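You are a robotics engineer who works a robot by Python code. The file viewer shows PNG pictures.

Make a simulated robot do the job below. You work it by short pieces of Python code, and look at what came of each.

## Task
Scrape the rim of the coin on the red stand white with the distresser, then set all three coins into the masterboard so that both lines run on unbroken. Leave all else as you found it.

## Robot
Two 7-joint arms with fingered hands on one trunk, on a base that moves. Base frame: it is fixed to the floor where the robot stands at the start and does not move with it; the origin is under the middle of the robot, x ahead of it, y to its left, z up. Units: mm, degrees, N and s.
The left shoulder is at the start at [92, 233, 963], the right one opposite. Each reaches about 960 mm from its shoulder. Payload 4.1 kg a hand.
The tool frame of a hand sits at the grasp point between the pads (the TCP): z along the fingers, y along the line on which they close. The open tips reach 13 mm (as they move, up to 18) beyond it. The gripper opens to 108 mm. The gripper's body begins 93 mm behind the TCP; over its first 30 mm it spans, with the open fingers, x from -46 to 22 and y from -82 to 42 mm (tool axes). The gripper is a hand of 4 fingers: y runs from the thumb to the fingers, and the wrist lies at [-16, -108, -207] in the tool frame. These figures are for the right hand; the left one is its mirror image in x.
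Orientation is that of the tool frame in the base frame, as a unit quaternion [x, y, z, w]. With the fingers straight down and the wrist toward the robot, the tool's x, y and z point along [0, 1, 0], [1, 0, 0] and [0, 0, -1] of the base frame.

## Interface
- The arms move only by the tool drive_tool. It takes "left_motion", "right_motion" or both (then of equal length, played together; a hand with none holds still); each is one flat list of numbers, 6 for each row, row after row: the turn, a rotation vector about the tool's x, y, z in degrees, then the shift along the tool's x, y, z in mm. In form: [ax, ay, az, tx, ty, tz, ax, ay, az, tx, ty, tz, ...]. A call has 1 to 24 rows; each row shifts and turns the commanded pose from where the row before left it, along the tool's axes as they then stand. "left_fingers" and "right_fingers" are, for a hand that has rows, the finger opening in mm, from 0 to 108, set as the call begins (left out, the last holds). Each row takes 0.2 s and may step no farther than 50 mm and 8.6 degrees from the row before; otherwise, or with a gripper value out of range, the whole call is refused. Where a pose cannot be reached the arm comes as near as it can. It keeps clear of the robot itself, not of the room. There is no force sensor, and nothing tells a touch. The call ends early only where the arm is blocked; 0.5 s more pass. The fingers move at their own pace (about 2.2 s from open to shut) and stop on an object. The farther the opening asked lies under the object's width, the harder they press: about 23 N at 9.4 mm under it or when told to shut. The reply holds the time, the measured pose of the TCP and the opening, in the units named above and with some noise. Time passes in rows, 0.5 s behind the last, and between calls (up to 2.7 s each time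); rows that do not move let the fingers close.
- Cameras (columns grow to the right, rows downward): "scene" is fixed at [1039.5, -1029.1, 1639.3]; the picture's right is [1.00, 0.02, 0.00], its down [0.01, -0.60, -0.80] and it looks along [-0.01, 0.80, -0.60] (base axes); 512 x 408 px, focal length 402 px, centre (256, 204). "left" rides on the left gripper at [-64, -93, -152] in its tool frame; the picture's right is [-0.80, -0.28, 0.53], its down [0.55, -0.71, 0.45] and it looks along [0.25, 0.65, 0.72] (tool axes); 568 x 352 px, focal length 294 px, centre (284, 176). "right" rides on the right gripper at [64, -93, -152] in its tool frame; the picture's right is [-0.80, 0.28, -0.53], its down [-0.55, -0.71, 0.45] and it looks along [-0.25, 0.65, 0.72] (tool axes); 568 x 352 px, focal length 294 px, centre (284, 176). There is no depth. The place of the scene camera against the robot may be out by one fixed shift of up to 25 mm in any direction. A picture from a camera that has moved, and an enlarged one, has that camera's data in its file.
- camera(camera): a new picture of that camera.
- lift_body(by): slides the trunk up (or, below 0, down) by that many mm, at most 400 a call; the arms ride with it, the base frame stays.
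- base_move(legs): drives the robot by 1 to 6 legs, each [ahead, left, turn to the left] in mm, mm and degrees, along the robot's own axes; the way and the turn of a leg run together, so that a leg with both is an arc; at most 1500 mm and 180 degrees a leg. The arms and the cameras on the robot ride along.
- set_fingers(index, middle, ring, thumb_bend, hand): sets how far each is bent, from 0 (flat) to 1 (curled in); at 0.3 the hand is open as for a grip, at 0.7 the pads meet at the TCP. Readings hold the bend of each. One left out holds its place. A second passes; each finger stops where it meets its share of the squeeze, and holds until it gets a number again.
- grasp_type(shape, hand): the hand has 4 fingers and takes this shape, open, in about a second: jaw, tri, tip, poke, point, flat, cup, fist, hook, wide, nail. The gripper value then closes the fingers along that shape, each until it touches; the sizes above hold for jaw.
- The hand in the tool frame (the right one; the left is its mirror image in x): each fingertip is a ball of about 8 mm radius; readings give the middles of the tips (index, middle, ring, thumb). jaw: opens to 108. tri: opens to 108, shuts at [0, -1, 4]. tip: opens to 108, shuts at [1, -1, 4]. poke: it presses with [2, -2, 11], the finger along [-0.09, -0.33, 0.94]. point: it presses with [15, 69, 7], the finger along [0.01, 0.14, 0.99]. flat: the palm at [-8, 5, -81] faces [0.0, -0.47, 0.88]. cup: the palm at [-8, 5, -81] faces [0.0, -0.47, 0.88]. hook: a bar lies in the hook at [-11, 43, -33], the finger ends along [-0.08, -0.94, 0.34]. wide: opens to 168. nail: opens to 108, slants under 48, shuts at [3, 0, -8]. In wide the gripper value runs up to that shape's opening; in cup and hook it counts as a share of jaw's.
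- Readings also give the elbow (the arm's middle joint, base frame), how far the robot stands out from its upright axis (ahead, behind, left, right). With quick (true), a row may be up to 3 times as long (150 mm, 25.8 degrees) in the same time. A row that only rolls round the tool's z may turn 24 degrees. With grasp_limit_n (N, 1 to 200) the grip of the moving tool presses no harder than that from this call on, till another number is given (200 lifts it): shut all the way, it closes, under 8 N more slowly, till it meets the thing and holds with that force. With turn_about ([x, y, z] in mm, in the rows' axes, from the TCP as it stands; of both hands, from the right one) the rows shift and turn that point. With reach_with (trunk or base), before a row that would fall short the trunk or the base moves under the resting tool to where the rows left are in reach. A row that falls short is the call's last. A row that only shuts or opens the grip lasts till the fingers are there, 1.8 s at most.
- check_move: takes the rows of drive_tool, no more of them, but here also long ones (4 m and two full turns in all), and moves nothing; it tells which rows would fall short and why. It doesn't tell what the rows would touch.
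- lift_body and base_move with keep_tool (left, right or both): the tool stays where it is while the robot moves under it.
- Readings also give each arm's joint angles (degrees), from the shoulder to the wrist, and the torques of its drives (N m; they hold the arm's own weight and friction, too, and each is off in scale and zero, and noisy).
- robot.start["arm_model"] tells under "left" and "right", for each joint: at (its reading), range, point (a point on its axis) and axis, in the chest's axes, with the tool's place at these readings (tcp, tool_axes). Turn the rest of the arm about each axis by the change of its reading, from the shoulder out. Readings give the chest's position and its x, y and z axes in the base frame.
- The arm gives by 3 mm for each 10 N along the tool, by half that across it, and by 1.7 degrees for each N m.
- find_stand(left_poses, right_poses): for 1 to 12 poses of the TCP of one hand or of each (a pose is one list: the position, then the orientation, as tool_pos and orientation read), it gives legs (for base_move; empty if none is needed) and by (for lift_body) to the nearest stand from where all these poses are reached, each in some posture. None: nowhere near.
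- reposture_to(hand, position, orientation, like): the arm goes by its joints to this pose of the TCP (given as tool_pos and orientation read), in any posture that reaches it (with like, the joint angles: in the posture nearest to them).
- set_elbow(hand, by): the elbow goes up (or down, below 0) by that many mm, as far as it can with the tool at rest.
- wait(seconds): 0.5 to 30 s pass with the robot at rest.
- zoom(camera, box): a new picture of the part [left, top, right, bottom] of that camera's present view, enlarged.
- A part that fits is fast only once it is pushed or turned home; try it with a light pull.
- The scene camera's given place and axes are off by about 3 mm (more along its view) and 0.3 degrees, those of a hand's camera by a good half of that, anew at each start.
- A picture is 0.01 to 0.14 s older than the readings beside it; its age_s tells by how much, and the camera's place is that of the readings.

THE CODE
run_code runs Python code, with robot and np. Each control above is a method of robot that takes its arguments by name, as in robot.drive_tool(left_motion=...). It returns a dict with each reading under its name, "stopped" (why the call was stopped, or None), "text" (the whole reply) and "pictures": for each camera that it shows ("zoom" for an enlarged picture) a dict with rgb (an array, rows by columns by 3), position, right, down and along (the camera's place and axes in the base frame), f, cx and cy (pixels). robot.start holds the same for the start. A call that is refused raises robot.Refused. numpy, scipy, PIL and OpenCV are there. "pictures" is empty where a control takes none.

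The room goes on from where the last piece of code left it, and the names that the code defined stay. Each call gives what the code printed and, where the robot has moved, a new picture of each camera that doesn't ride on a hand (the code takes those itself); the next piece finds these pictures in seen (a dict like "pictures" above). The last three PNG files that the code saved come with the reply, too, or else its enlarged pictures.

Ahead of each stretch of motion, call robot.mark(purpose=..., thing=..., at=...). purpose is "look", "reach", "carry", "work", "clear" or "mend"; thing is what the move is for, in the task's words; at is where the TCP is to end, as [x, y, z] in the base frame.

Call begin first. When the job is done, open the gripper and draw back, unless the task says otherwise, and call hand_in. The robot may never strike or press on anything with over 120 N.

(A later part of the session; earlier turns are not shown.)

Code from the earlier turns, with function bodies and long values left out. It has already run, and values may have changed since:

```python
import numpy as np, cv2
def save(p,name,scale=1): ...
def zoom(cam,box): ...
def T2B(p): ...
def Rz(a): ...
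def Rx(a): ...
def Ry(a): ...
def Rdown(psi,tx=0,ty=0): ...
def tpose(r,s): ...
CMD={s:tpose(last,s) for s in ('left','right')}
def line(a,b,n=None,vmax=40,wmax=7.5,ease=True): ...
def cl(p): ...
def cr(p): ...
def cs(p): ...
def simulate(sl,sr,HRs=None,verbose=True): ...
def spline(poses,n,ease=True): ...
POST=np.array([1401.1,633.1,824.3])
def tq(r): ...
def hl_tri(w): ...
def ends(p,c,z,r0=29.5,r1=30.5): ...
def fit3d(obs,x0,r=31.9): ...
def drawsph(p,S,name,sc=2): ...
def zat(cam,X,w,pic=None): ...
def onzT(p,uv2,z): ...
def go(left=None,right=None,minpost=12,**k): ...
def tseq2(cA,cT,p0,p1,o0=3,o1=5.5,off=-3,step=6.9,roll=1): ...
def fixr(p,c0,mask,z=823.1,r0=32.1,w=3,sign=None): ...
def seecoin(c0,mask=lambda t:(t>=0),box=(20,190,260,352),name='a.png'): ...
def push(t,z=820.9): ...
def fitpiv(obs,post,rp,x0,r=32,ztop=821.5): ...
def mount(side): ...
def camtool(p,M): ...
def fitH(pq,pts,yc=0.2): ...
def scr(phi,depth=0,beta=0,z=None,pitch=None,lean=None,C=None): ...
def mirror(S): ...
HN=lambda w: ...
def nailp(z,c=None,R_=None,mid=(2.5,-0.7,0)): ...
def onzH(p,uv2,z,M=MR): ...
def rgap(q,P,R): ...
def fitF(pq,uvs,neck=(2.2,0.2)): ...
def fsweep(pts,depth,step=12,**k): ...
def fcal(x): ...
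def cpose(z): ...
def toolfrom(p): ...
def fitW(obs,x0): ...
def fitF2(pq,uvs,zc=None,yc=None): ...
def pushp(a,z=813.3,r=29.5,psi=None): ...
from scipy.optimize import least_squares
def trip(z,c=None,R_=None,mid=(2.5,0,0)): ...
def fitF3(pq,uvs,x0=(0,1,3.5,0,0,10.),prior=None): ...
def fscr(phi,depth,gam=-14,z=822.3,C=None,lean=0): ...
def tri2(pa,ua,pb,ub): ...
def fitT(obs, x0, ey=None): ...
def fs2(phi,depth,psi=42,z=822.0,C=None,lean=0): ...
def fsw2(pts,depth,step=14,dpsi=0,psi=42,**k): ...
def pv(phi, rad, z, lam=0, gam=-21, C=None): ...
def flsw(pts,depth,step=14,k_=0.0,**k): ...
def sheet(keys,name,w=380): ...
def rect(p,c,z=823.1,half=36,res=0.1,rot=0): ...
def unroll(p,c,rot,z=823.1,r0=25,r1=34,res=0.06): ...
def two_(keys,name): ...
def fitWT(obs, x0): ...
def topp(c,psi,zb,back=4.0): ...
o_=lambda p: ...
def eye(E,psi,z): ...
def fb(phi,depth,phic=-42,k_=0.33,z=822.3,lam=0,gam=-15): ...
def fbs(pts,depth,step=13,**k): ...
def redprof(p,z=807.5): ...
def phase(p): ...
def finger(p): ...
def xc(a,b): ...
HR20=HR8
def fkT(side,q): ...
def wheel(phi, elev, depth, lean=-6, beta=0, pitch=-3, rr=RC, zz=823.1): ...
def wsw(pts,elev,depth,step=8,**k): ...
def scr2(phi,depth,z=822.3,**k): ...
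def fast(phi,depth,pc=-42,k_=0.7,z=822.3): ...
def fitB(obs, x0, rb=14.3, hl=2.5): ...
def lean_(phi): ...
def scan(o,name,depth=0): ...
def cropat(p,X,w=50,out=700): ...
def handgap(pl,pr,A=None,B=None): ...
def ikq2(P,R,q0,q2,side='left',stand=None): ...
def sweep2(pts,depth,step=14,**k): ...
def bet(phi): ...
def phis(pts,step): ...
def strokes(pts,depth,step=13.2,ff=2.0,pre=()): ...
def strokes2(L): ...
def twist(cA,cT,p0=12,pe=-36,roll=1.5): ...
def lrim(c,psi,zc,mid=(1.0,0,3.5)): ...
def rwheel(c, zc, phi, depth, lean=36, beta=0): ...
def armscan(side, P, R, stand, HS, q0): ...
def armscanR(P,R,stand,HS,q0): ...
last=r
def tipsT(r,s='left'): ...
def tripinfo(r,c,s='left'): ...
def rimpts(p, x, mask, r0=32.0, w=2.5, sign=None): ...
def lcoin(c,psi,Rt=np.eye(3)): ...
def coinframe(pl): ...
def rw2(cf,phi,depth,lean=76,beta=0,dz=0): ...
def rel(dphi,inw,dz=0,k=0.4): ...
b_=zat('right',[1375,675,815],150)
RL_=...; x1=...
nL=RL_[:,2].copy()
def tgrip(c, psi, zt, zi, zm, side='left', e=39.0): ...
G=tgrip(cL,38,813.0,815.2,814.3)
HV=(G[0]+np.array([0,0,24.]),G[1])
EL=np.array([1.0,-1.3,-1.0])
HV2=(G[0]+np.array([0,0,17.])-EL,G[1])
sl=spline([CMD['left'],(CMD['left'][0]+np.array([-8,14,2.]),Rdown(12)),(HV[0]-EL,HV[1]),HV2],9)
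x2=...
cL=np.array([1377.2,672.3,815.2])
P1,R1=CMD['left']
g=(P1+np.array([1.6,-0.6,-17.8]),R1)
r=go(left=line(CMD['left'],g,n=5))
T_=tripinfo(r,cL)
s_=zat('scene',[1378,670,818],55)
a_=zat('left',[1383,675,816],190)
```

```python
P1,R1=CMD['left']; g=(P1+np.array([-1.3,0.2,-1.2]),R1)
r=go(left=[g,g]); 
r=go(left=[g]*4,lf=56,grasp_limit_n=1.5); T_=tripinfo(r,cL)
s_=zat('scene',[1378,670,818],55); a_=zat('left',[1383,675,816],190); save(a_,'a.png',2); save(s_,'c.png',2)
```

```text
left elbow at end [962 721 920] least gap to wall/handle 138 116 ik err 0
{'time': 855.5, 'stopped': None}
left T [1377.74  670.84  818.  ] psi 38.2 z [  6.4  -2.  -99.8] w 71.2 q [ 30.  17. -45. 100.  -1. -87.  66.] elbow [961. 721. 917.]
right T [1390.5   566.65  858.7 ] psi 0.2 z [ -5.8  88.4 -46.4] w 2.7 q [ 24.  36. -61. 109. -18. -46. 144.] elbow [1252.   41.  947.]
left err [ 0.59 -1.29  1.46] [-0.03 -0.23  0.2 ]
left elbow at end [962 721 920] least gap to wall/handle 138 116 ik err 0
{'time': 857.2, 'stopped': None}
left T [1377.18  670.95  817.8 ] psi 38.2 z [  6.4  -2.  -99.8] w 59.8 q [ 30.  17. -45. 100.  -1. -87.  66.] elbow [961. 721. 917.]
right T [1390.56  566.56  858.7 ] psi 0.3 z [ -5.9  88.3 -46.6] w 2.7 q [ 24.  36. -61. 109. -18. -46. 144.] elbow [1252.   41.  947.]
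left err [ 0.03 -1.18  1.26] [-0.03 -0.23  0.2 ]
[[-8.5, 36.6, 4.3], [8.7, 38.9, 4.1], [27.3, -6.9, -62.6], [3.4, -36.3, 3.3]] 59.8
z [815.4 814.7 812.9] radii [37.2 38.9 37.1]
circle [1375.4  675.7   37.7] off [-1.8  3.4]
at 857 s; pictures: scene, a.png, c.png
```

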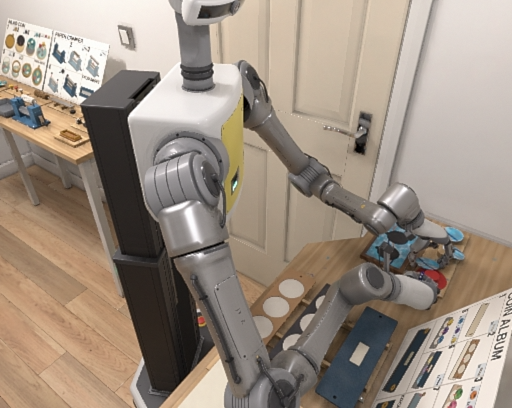

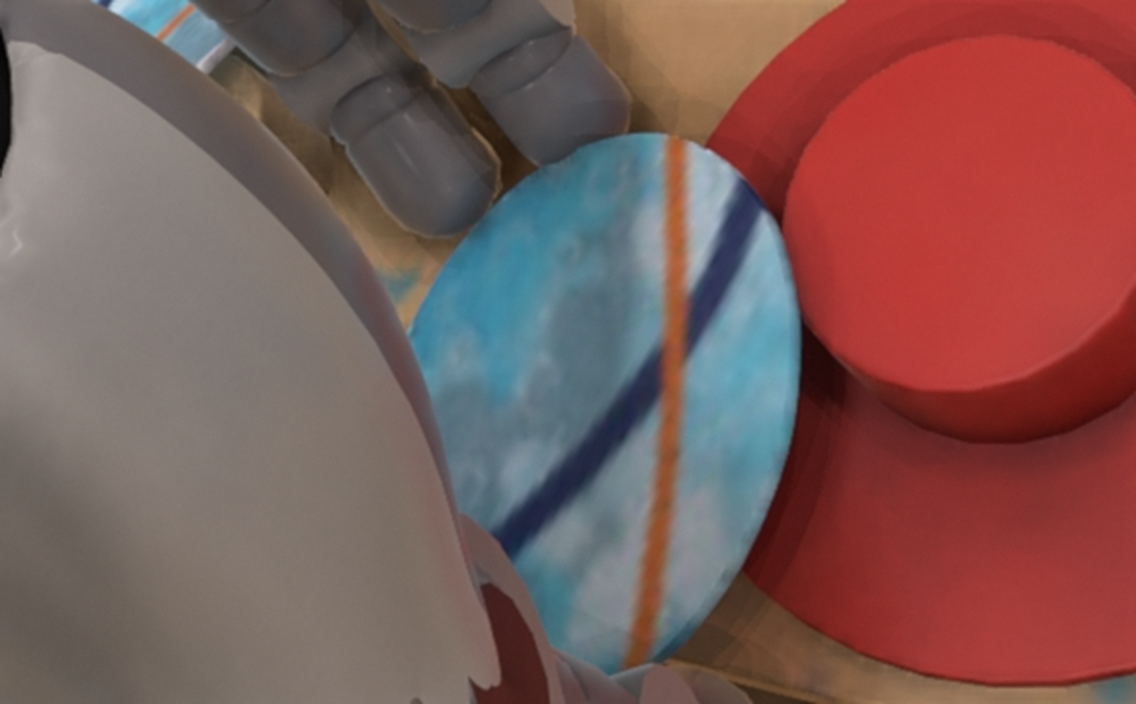

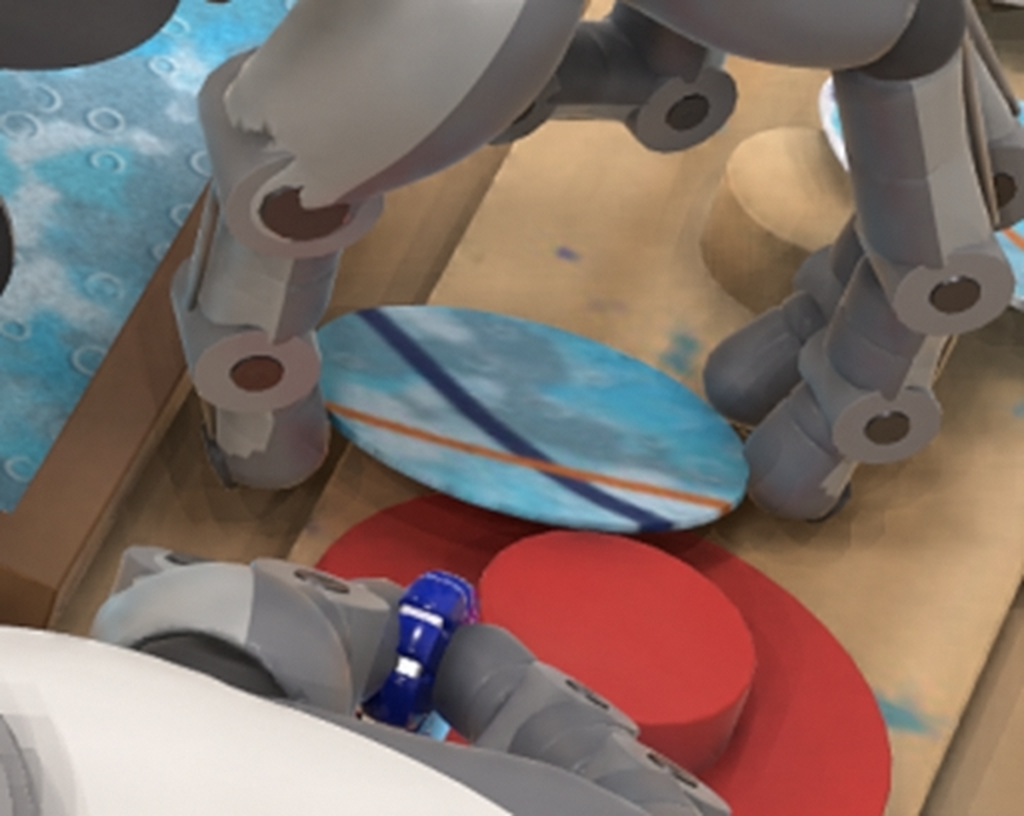

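```python
rr_=robot.camera(camera='left'); print(rr_.get('time'),rr_.get('left_gripper_width'),rr_.get('left_fingertips'))
s_=zat('scene',[1378,670,818],55); a_=zat('left',[1383,675,816],190); b_=zat('right',[1380,672,815],150); save(a_,'a.png',2); save(s_,'c.png',2); save(b_,'b.png',2)
def fitcoin(x,ms,ml,mr=None,its=2,w=3):
    x=np.array(x,float)
    for it in range(its):
        obs=[(cs(s_),rimpts(cs(s_),x,ms,w=w))] if ms else []
        if ml: obs.append((cl(a_),rimpts(cl(a_),x,ml,w=w)))
        if mr: obs.append((cr(b_),rimpts(cr(b_),x,mr,w=w)))
        x,R_=fit3d(obs,x,r=32.05)
    return x,R_
x2,RL2=fitcoin(x2,lambda t:((t>235)&(t<360))|((t>70)&(t<170)),lambda t:(t>240)|(t<5)|((t>60)&(t<75)))
print('tips above mid-plane',((tipsT(last)[[0,1,3]]-x2[:3])@RL2[:,2]+0.8).round(1))
```

```text
None None None
centre [1376.61  675.19  814.12] normal [-0.1   0.23  0.97] tilt 14.3 res 3.97 low [1364.35  703.73  806.23] high [1388.87  646.65  822.02]
centre [1376.69  675.21  814.51] normal [-0.08  0.24  0.97] tilt 14.8 res 2.95 low [1366.99  704.64  806.31] high [1386.4   645.79  822.71]
tips above mid-plane [ 1.7  5.4 -4.2]
at 857 s; pictures: a.png, c.png, b.png
```

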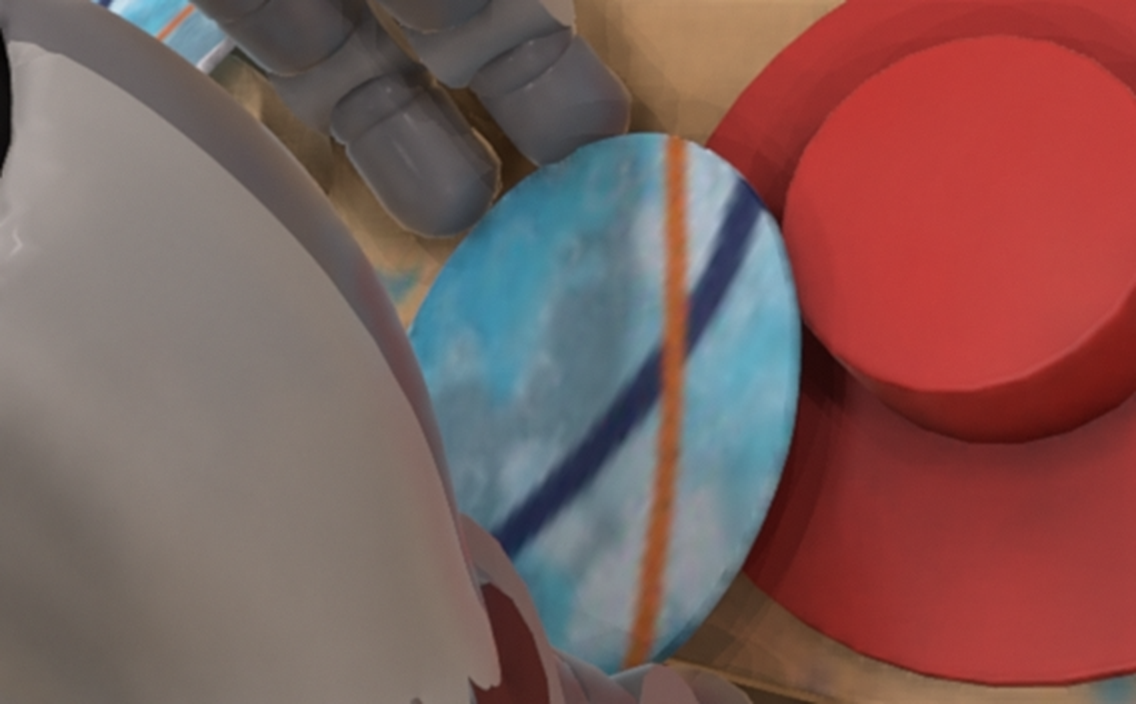

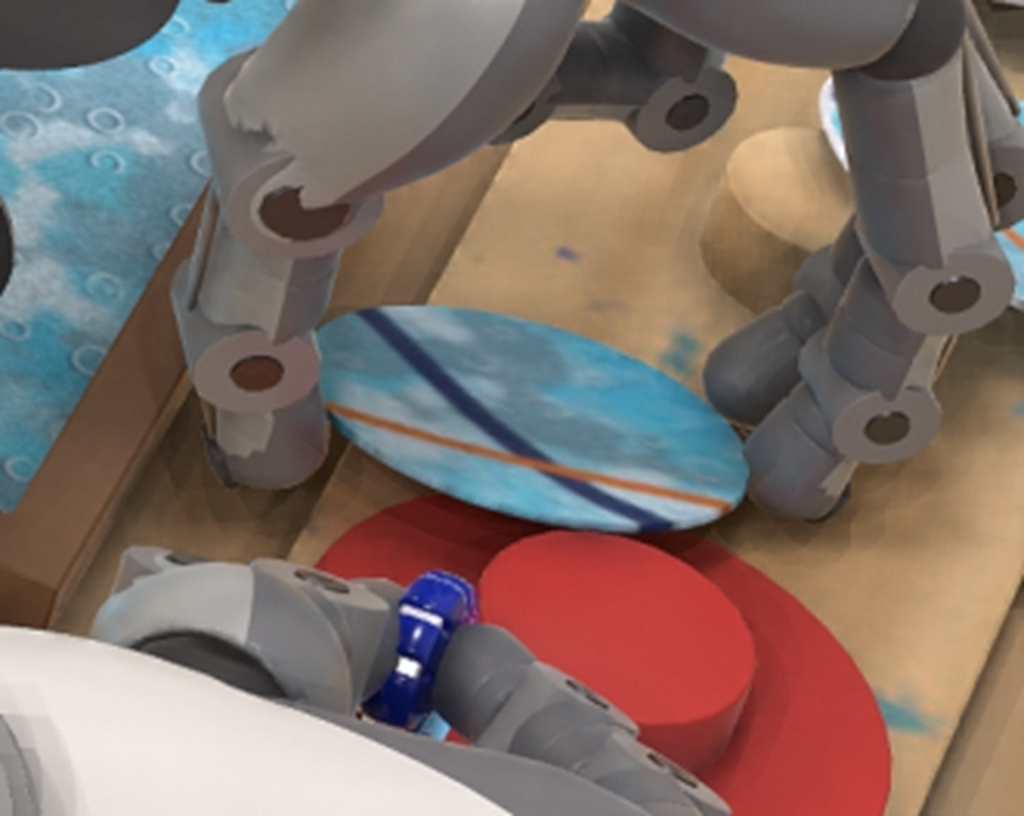

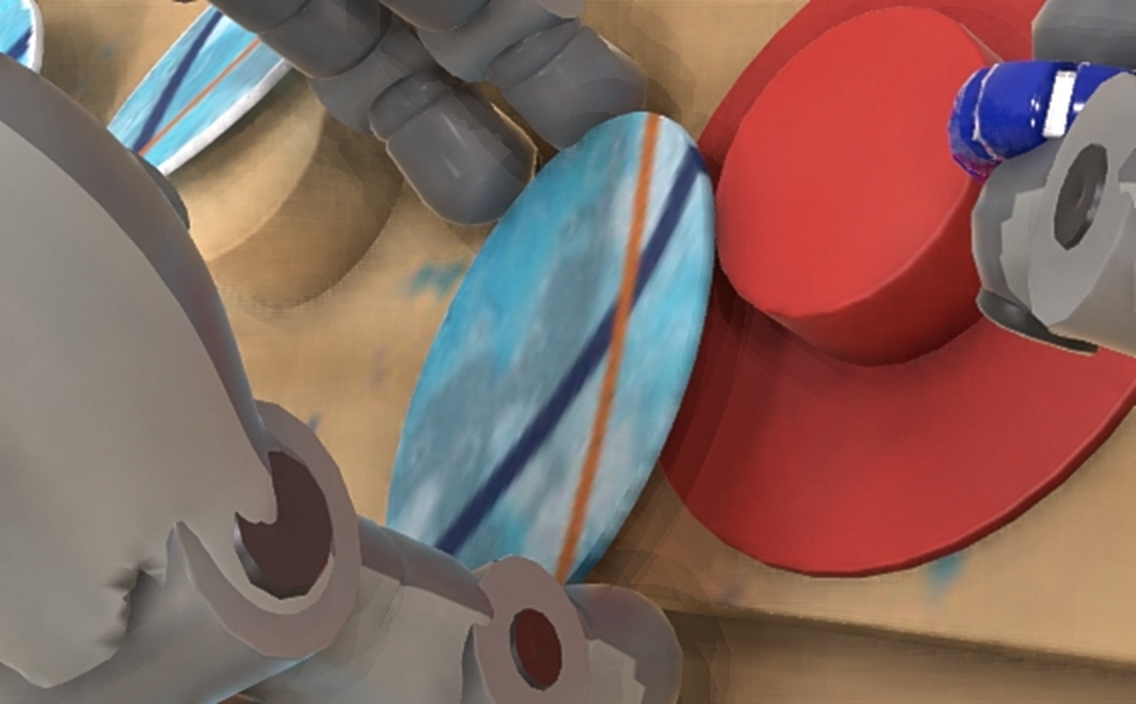

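```python
P1,R1=CMD['left']; Pm,Rm_=tpose(last,'left'); cN=np.array([1376.7,675.0,814.4]); ch=Rm_.T@(cN-Pm); print(ch)
def lc(c,dpsi,R0=R1): 
    R_=Rz(dpsi)@R0; return np.array(c,float)-R_@ch+(P1-Pm),R_
sl=[lc(cN+[0,0,1.5],0),lc(cN+[0,0,3.5],0),lc(cN+[1,-1.5,6],0)]+spline([lc(cN+[1,-1.5,6],0),lc([1386,659,826],-8),lc([1399,637,828.5],-22),lc([1401.5,632.5,827],-26)],7)+[lc([1401.5,632.5,825],-26)]
SL=hl_tri(62); o=simulate(sl,[CMD['right']],HR20,verbose=False); print(o[:,0].round())
robot.mark(purpose='mend',thing='coin on the red stand',at=list(T2B(sl[-1][0])))
if o[:,0].min()>8:
    r=go(left=sl,mingap=40); T_=tripinfo(r,POST)
    s_=zat('scene',[1398,640,822],55); a_=zat('left',[1403,635,824],190); save(a_,'a.png',2); save(s_,'c.png',2)
```

```text
[3.67 2.   3.28]
[62. 62. 61. 58. 55. 50. 46. 43. 40. 39. 38.]
left elbow at end [975 748 942] least gap to wall/handle 111 82 ik err 0
{'time': 859.9, 'stopped': None}
left T [1401.69  628.58  826.1 ] psi 11.9 z [  4.   -4.4 -99.8] w 55.9 q [ 35.  20. -48. 101.  14. -75.  48.] elbow [973. 748. 941.]
right T [1390.58  566.7   858.7 ] psi 0.3 z [ -5.9  88.3 -46.6] w 2.7 q [ 24.  36. -61. 109. -18. -46. 144.] elbow [1252.   40.  944.]
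left err [ 1.57 -1.25 -1.04] [-0.02  0.25 -0.14]
[[-9.4, 35.0, 3.6], [9.0, 35.2, 4.4], [27.0, -6.7, -60.0], [3.1, -36.1, 3.5]] 55.9
z [824.1 822.3 821.3] radii [37.5 35.2 36.4]
circle [1401.8  628.7   36.2] off [ 0.7 -4.4]
at 860 s; pictures: scene, a.png, c.png
```

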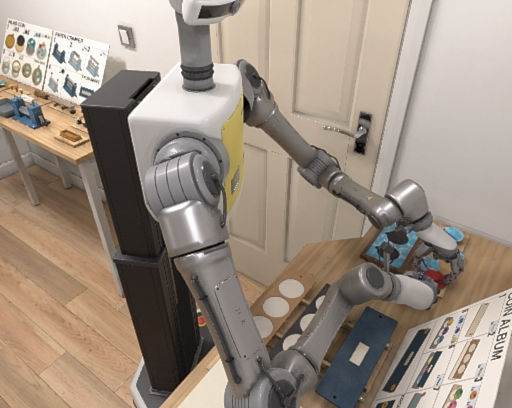

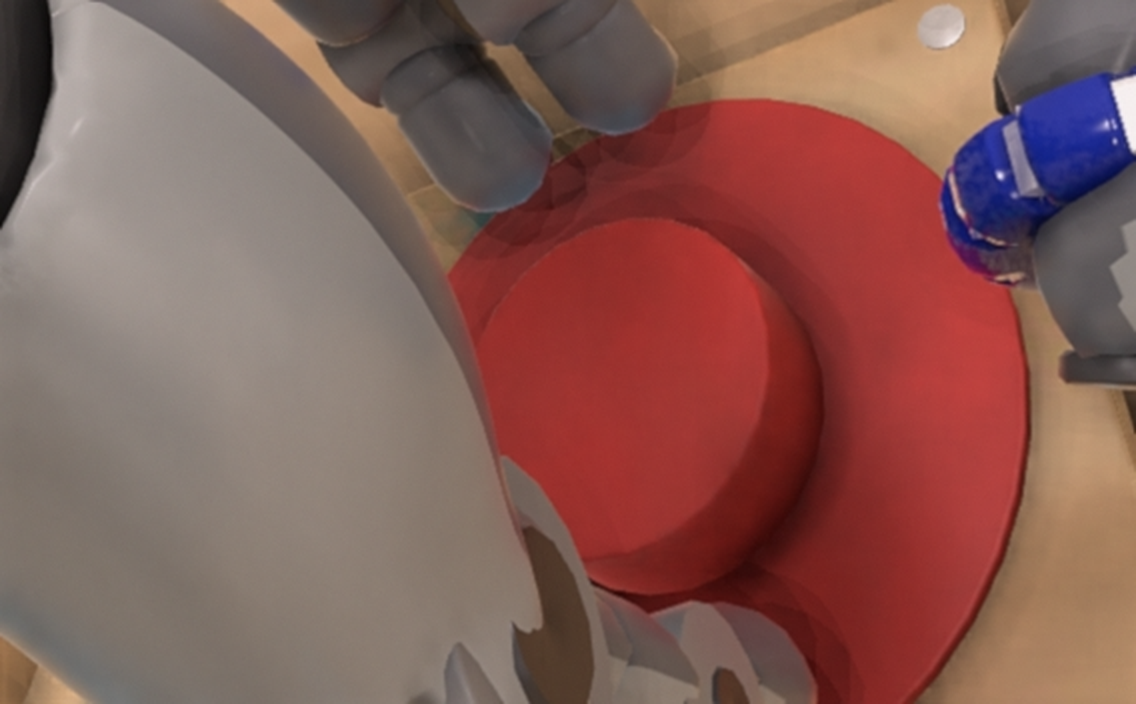

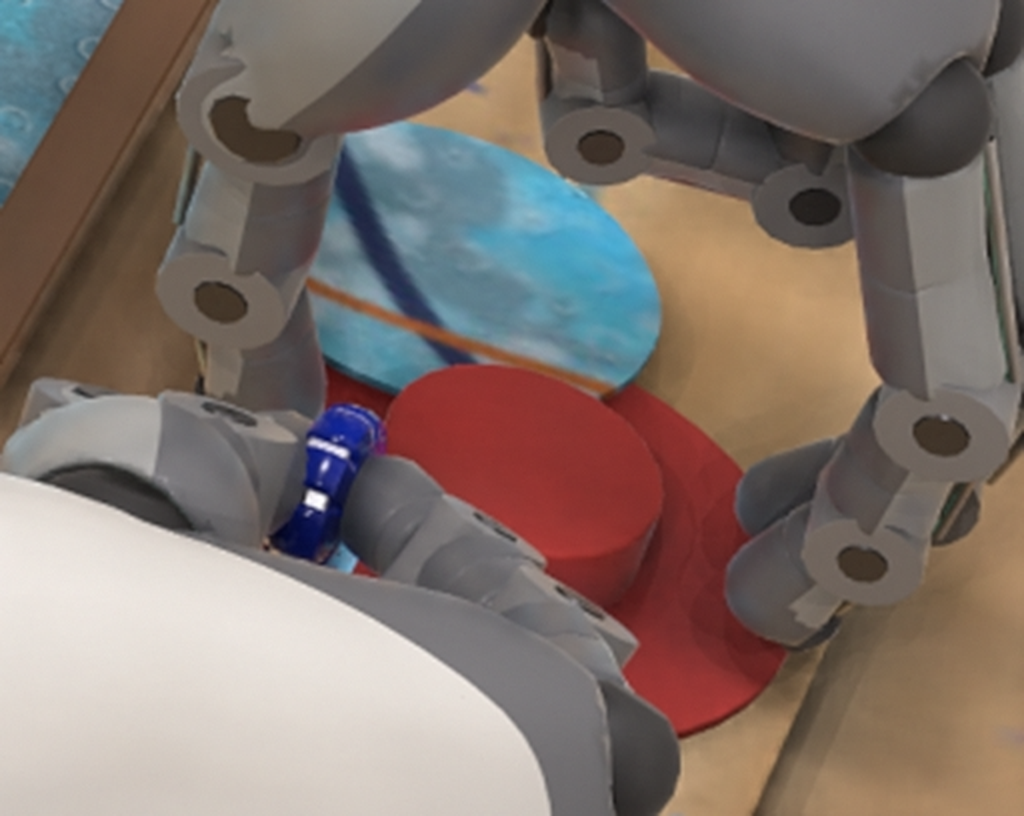

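```python
s_=zat('scene',[1376,672,808],55); b_=zat('right',[1376,675,808],150); save(s_,'c.png',2); save(b_,'b.png',2)
for nm,p_,m_ in (('S',cs(s_),lambda t:(t>330)|(t<125)|((t>245)&(t<275))),('R',cr(b_),lambda t:t>=0)):
    c,res_,n=fixr(p_,[1378,677],m_,z=808.3,w=6); c,res_,n=fixr(p_,c,m_,z=808.3,w=2.5); print(nm,c,res_,n,ends(p_,c,808.3))
```

```text
S [1378.21  678.54] 0.28 39 {'orange': [(157.4, 12.0), (339.3, 5.0)], 'blue': []}
R [1378.77  679.77] 0.51 55 {'orange': [(207.3, 5.0), (254.2, 10.5), (338.0, 5.5)], 'blue': [(141.2, 7.0), (283.3, 13.5)]}
at 860 s; pictures: c.png, b.png
```

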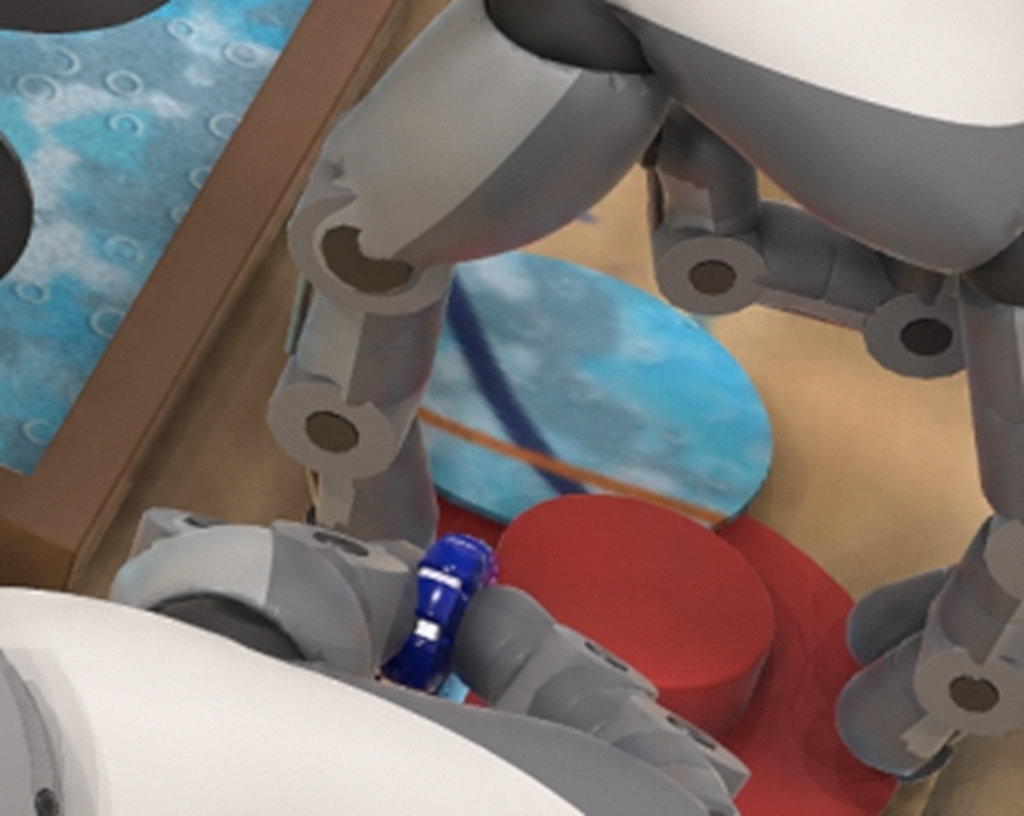

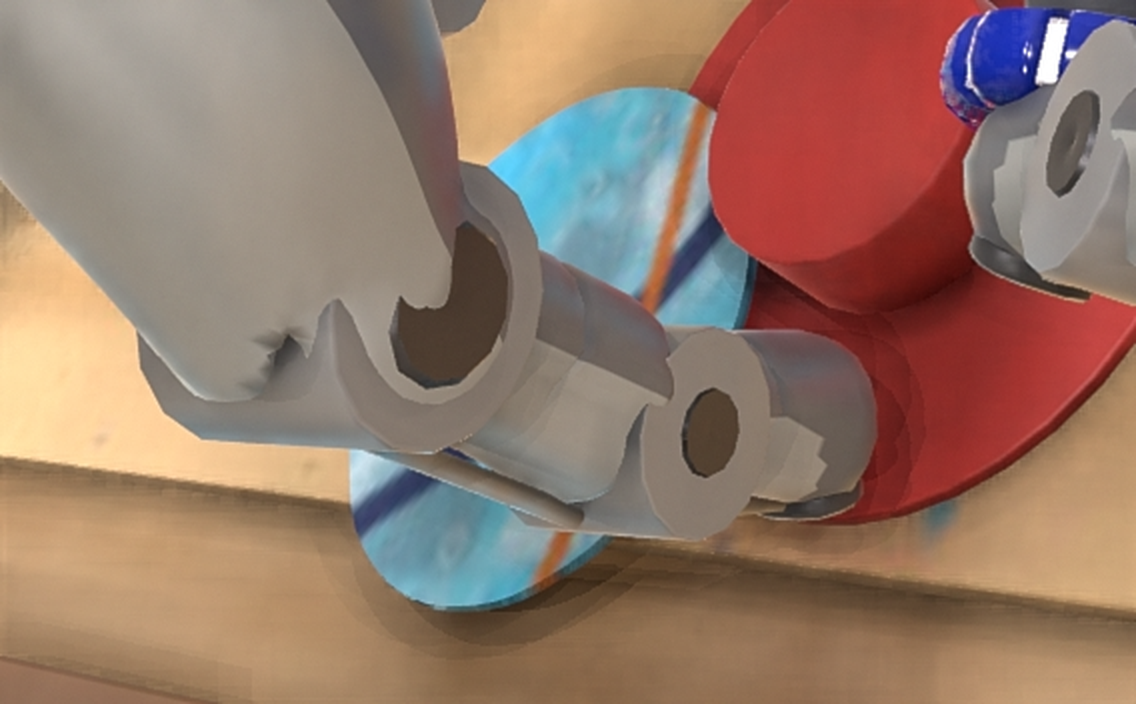

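```python
TH=np.array([5.6,-52.3,2.6])
def thumbat(p,psi=10,th=-8):
    R_=Rdown(psi)@Rx(th); return np.array(p,float)-R_@TH,R_
SL=hl_tri(90)
P1,R1=CMD['left']; g=thumbat([1346.8,680,822.5])
sl=spline([CMD['left'],(P1+np.array([0,3,12.]),R1),thumbat([1347,668,834]),g],8)
print([np.round((p_[0]+p_[1]@np.array([9.5,52,4]))).tolist() for p_ in sl])
robot.mark(purpose='mend',thing='coin on the red stand',at=list(T2B(thumbat([1348,679,812])[0])))
r=go(left=sl,lf=90,grasp_limit_n=200,mingap=40); T_=tipsT(r); print(r['left_fingertips'],T_.round(1))
s_=zat('scene',[1365,678,812],50); b_=zat('right',[1362,678,812],130); a_=zat('left',T_[3],110)
drawsph(cs(s_),np.c_[T_[3:],[8]],'c.png'); drawsph(cr(b_),np.c_[T_[3:],[8]],'b.png'); drawsph(cl(a_),np.c_[T_[3:],[8]],'a.png')
```

```text
[[1449.0, 651.0, 832.0], [1449.0, 654.0, 838.0], [1449.0, 661.0, 841.0], [1449.0, 671.0, 844.0], [1448.0, 682.0, 846.0], [1448.0, 691.0, 847.0], [1448.0, 697.0, 842.0], [1448.0, 702.0, 836.0]]
left elbow at end [947 777 947] least gap to wall/handle 82 55 ik err 0
{'time': 862.0, 'stopped': None}
left T [1398.88  682.46  832.  ] psi 10.0 z [ 13.3   2.2 -99.1] w 90.9 q [ 33.  26. -47. 102.  12. -68.  45.] elbow [945. 777. 948.]
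right T [1390.47  566.87  858.7 ] psi 0.3 z [ -5.9  88.3 -46.6] w 2.7 q [ 24.  36. -61. 109. -18. -46. 144.] elbow [1252.   37.  944.]
left err [ 0.46 -0.96 -0.35] [-0.11  0.25  0.03]
[[-9.0, 53.2, 4.3], [10.0, 52.3, 3.8], [27.0, -6.7, -60.0], [6.4, -51.7, 2.8]] [[1452.9  682.9  834.9]
 [1448.7  701.4  835.3]
 [1379.7  706.6  890.5]
 [1347.7  679.9  822.3]]
at 862 s; pictures: scene, c.png, b.png, a.png
```

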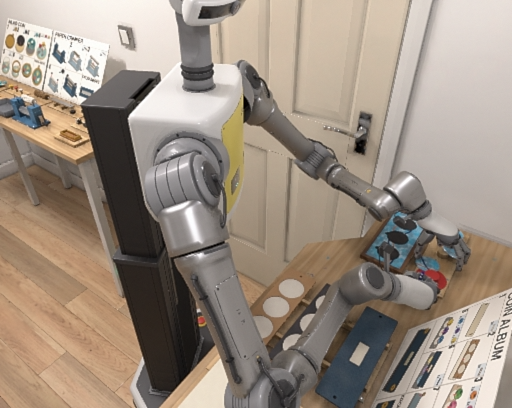

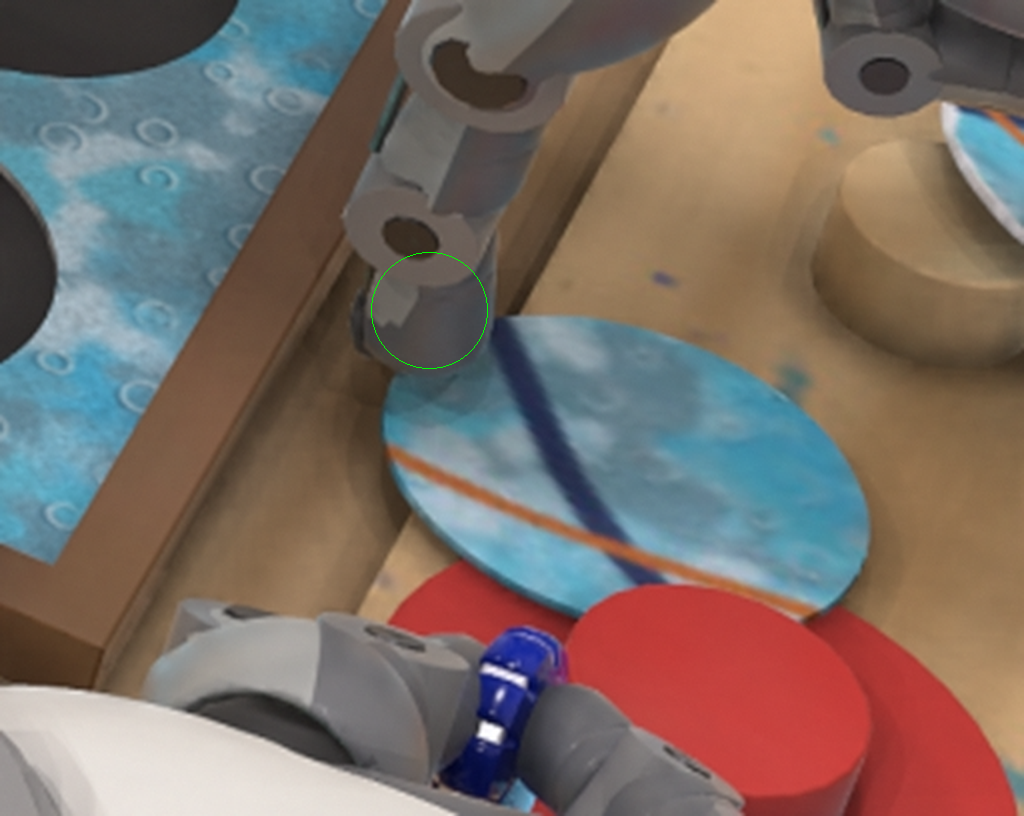

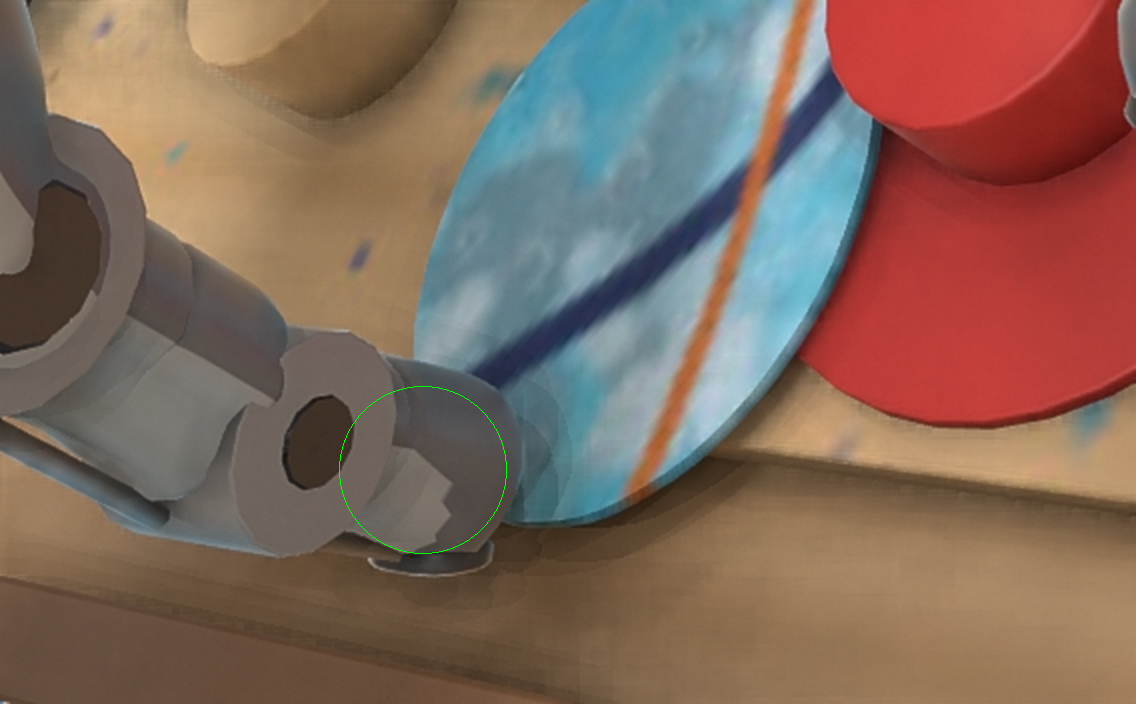

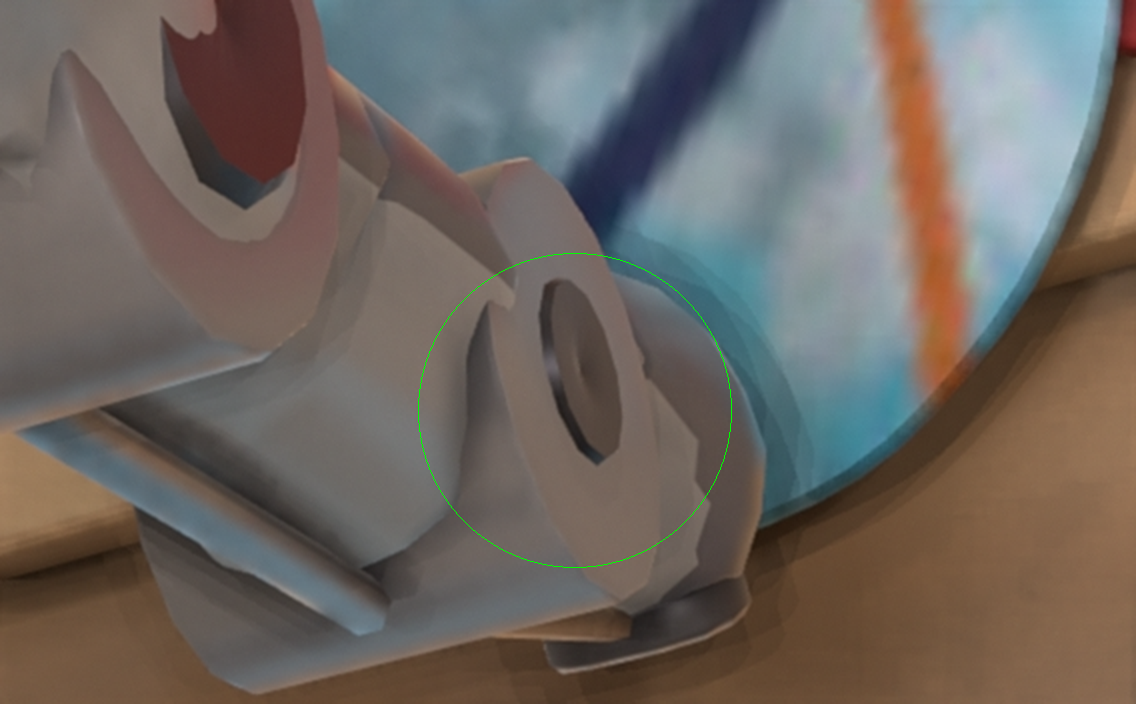

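```python
s_=zat('scene',[1385,700,815],130); save(s_,'s.png',2)
a0=robot.camera(camera='left')['pictures']['left']; save(a0,'a.png',2)
b0=robot.camera(camera='right')['pictures']['right']; save(b0,'b.png',2)
```

```text
at 862 s; pictures: s.png, a.png, b.png
```

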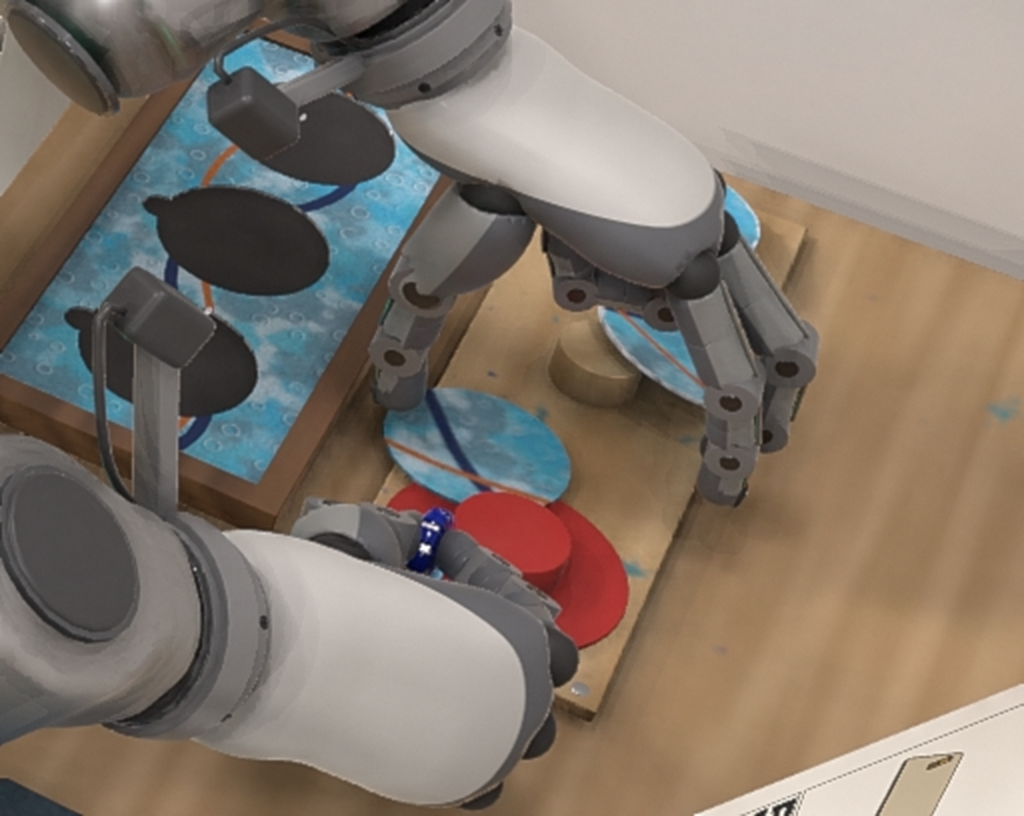

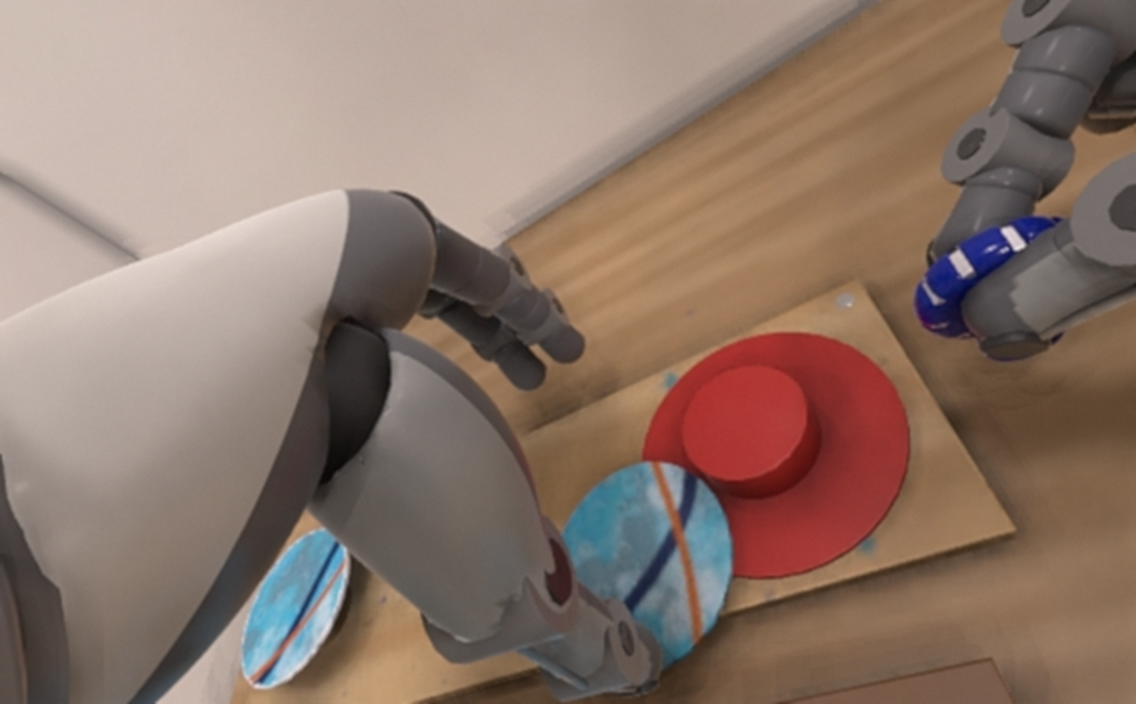

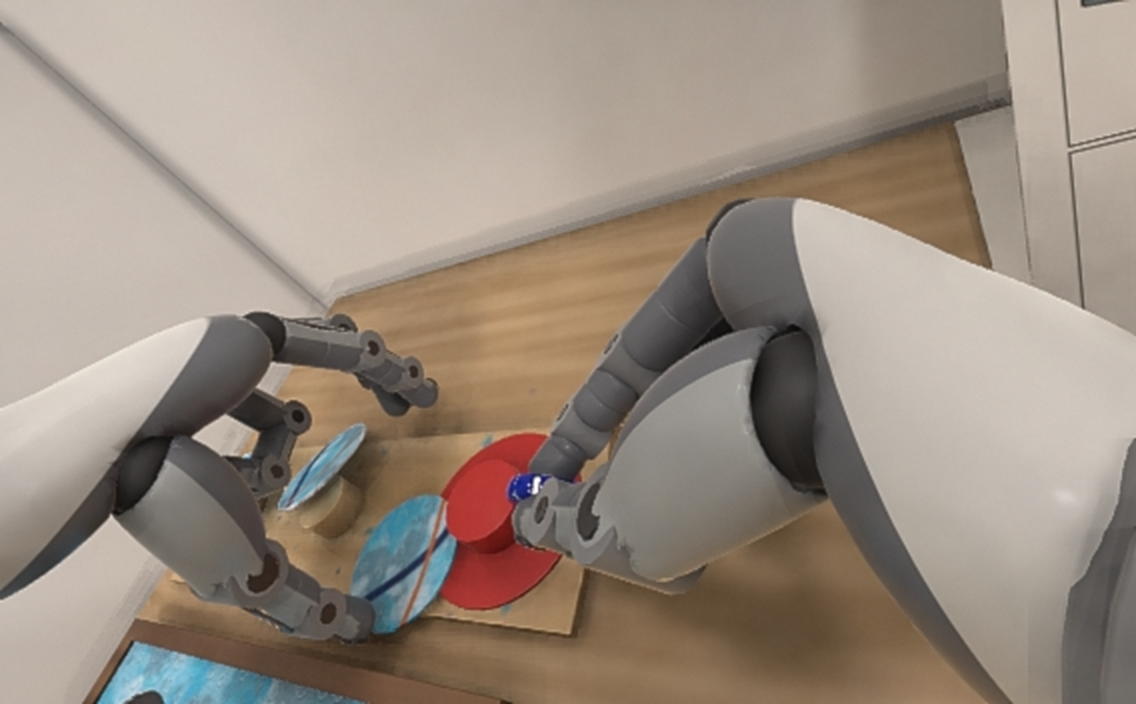

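```python
z1=zat('left',[1425,757,820],100); save(z1,'a.png',2)
z2=zat('left',[1380,675,808],130); save(z2,'b.png',2)
z3=zoom('left',[440,90,560,190]); save(z3,'c.png',2)
```

```text
at 862 s; pictures: a.png, b.png, c.png
```

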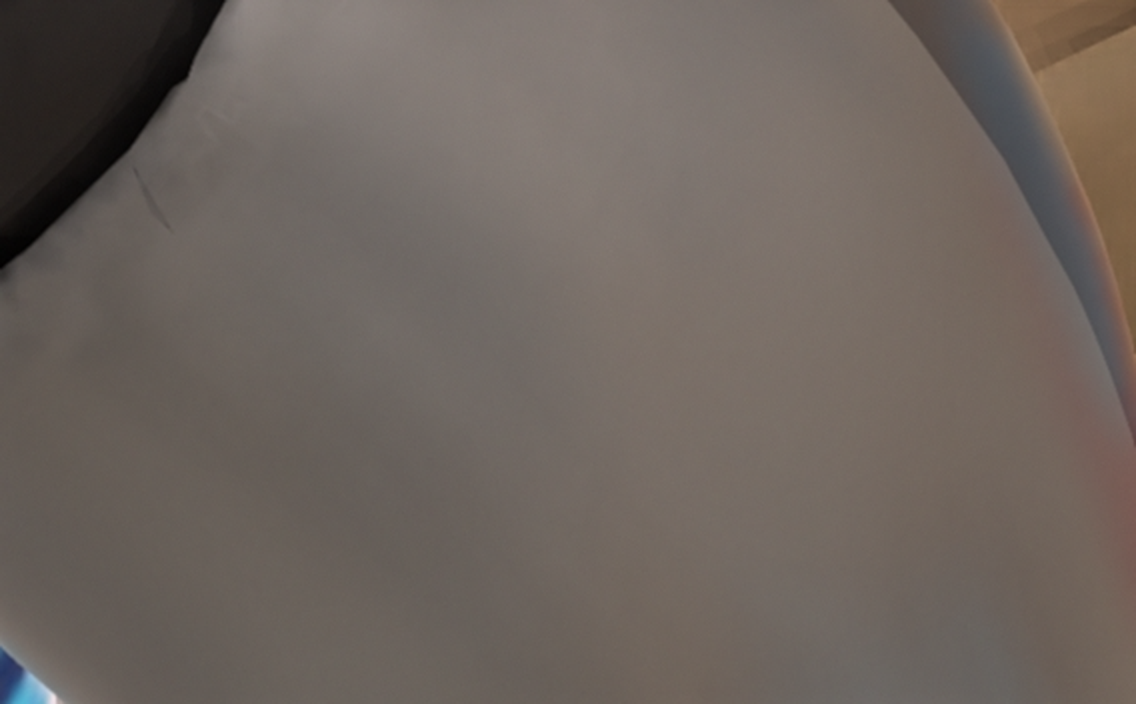

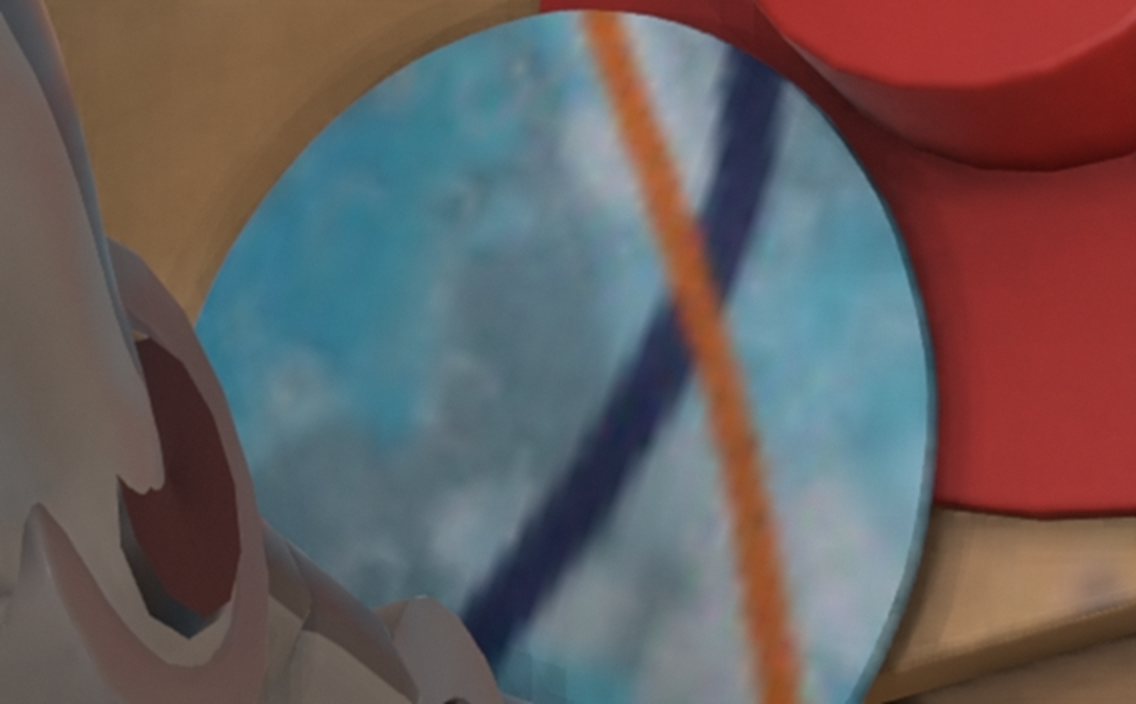

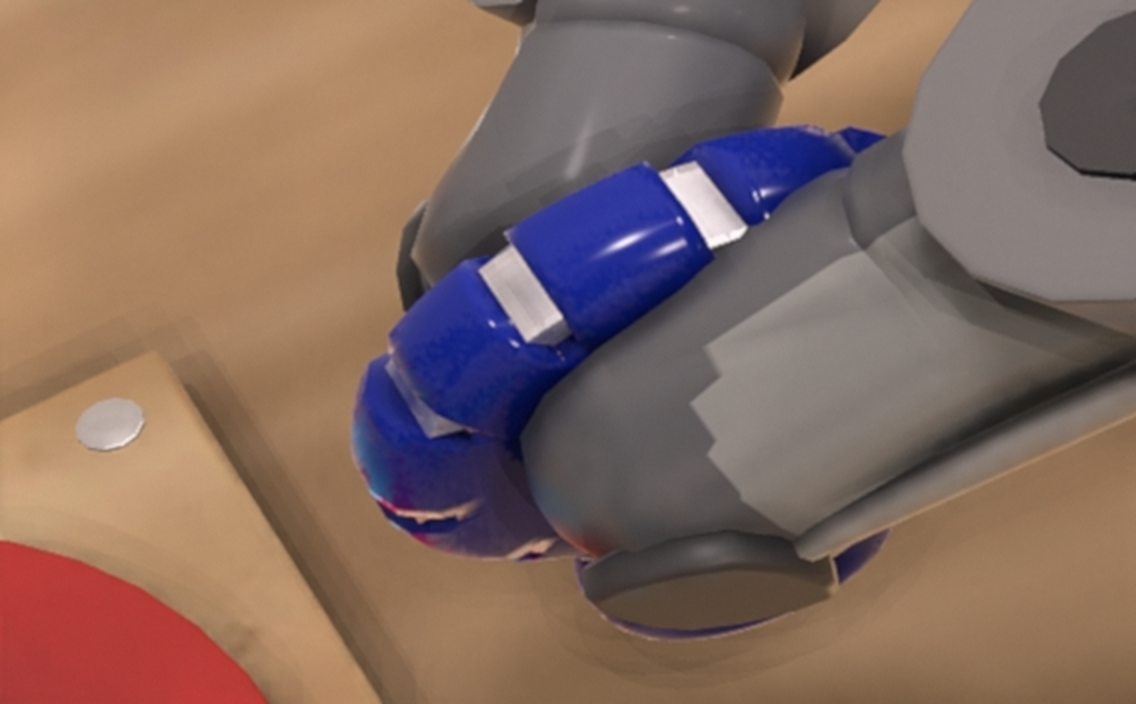

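```python
z1=zoom('left',[85,260,215,345]); save(z1,'a.png',2)
z2=zoom('right',[110,195,220,265]); save(z2,'b.png',2)
```

```text
at 862 s; pictures: a.png, b.png
```

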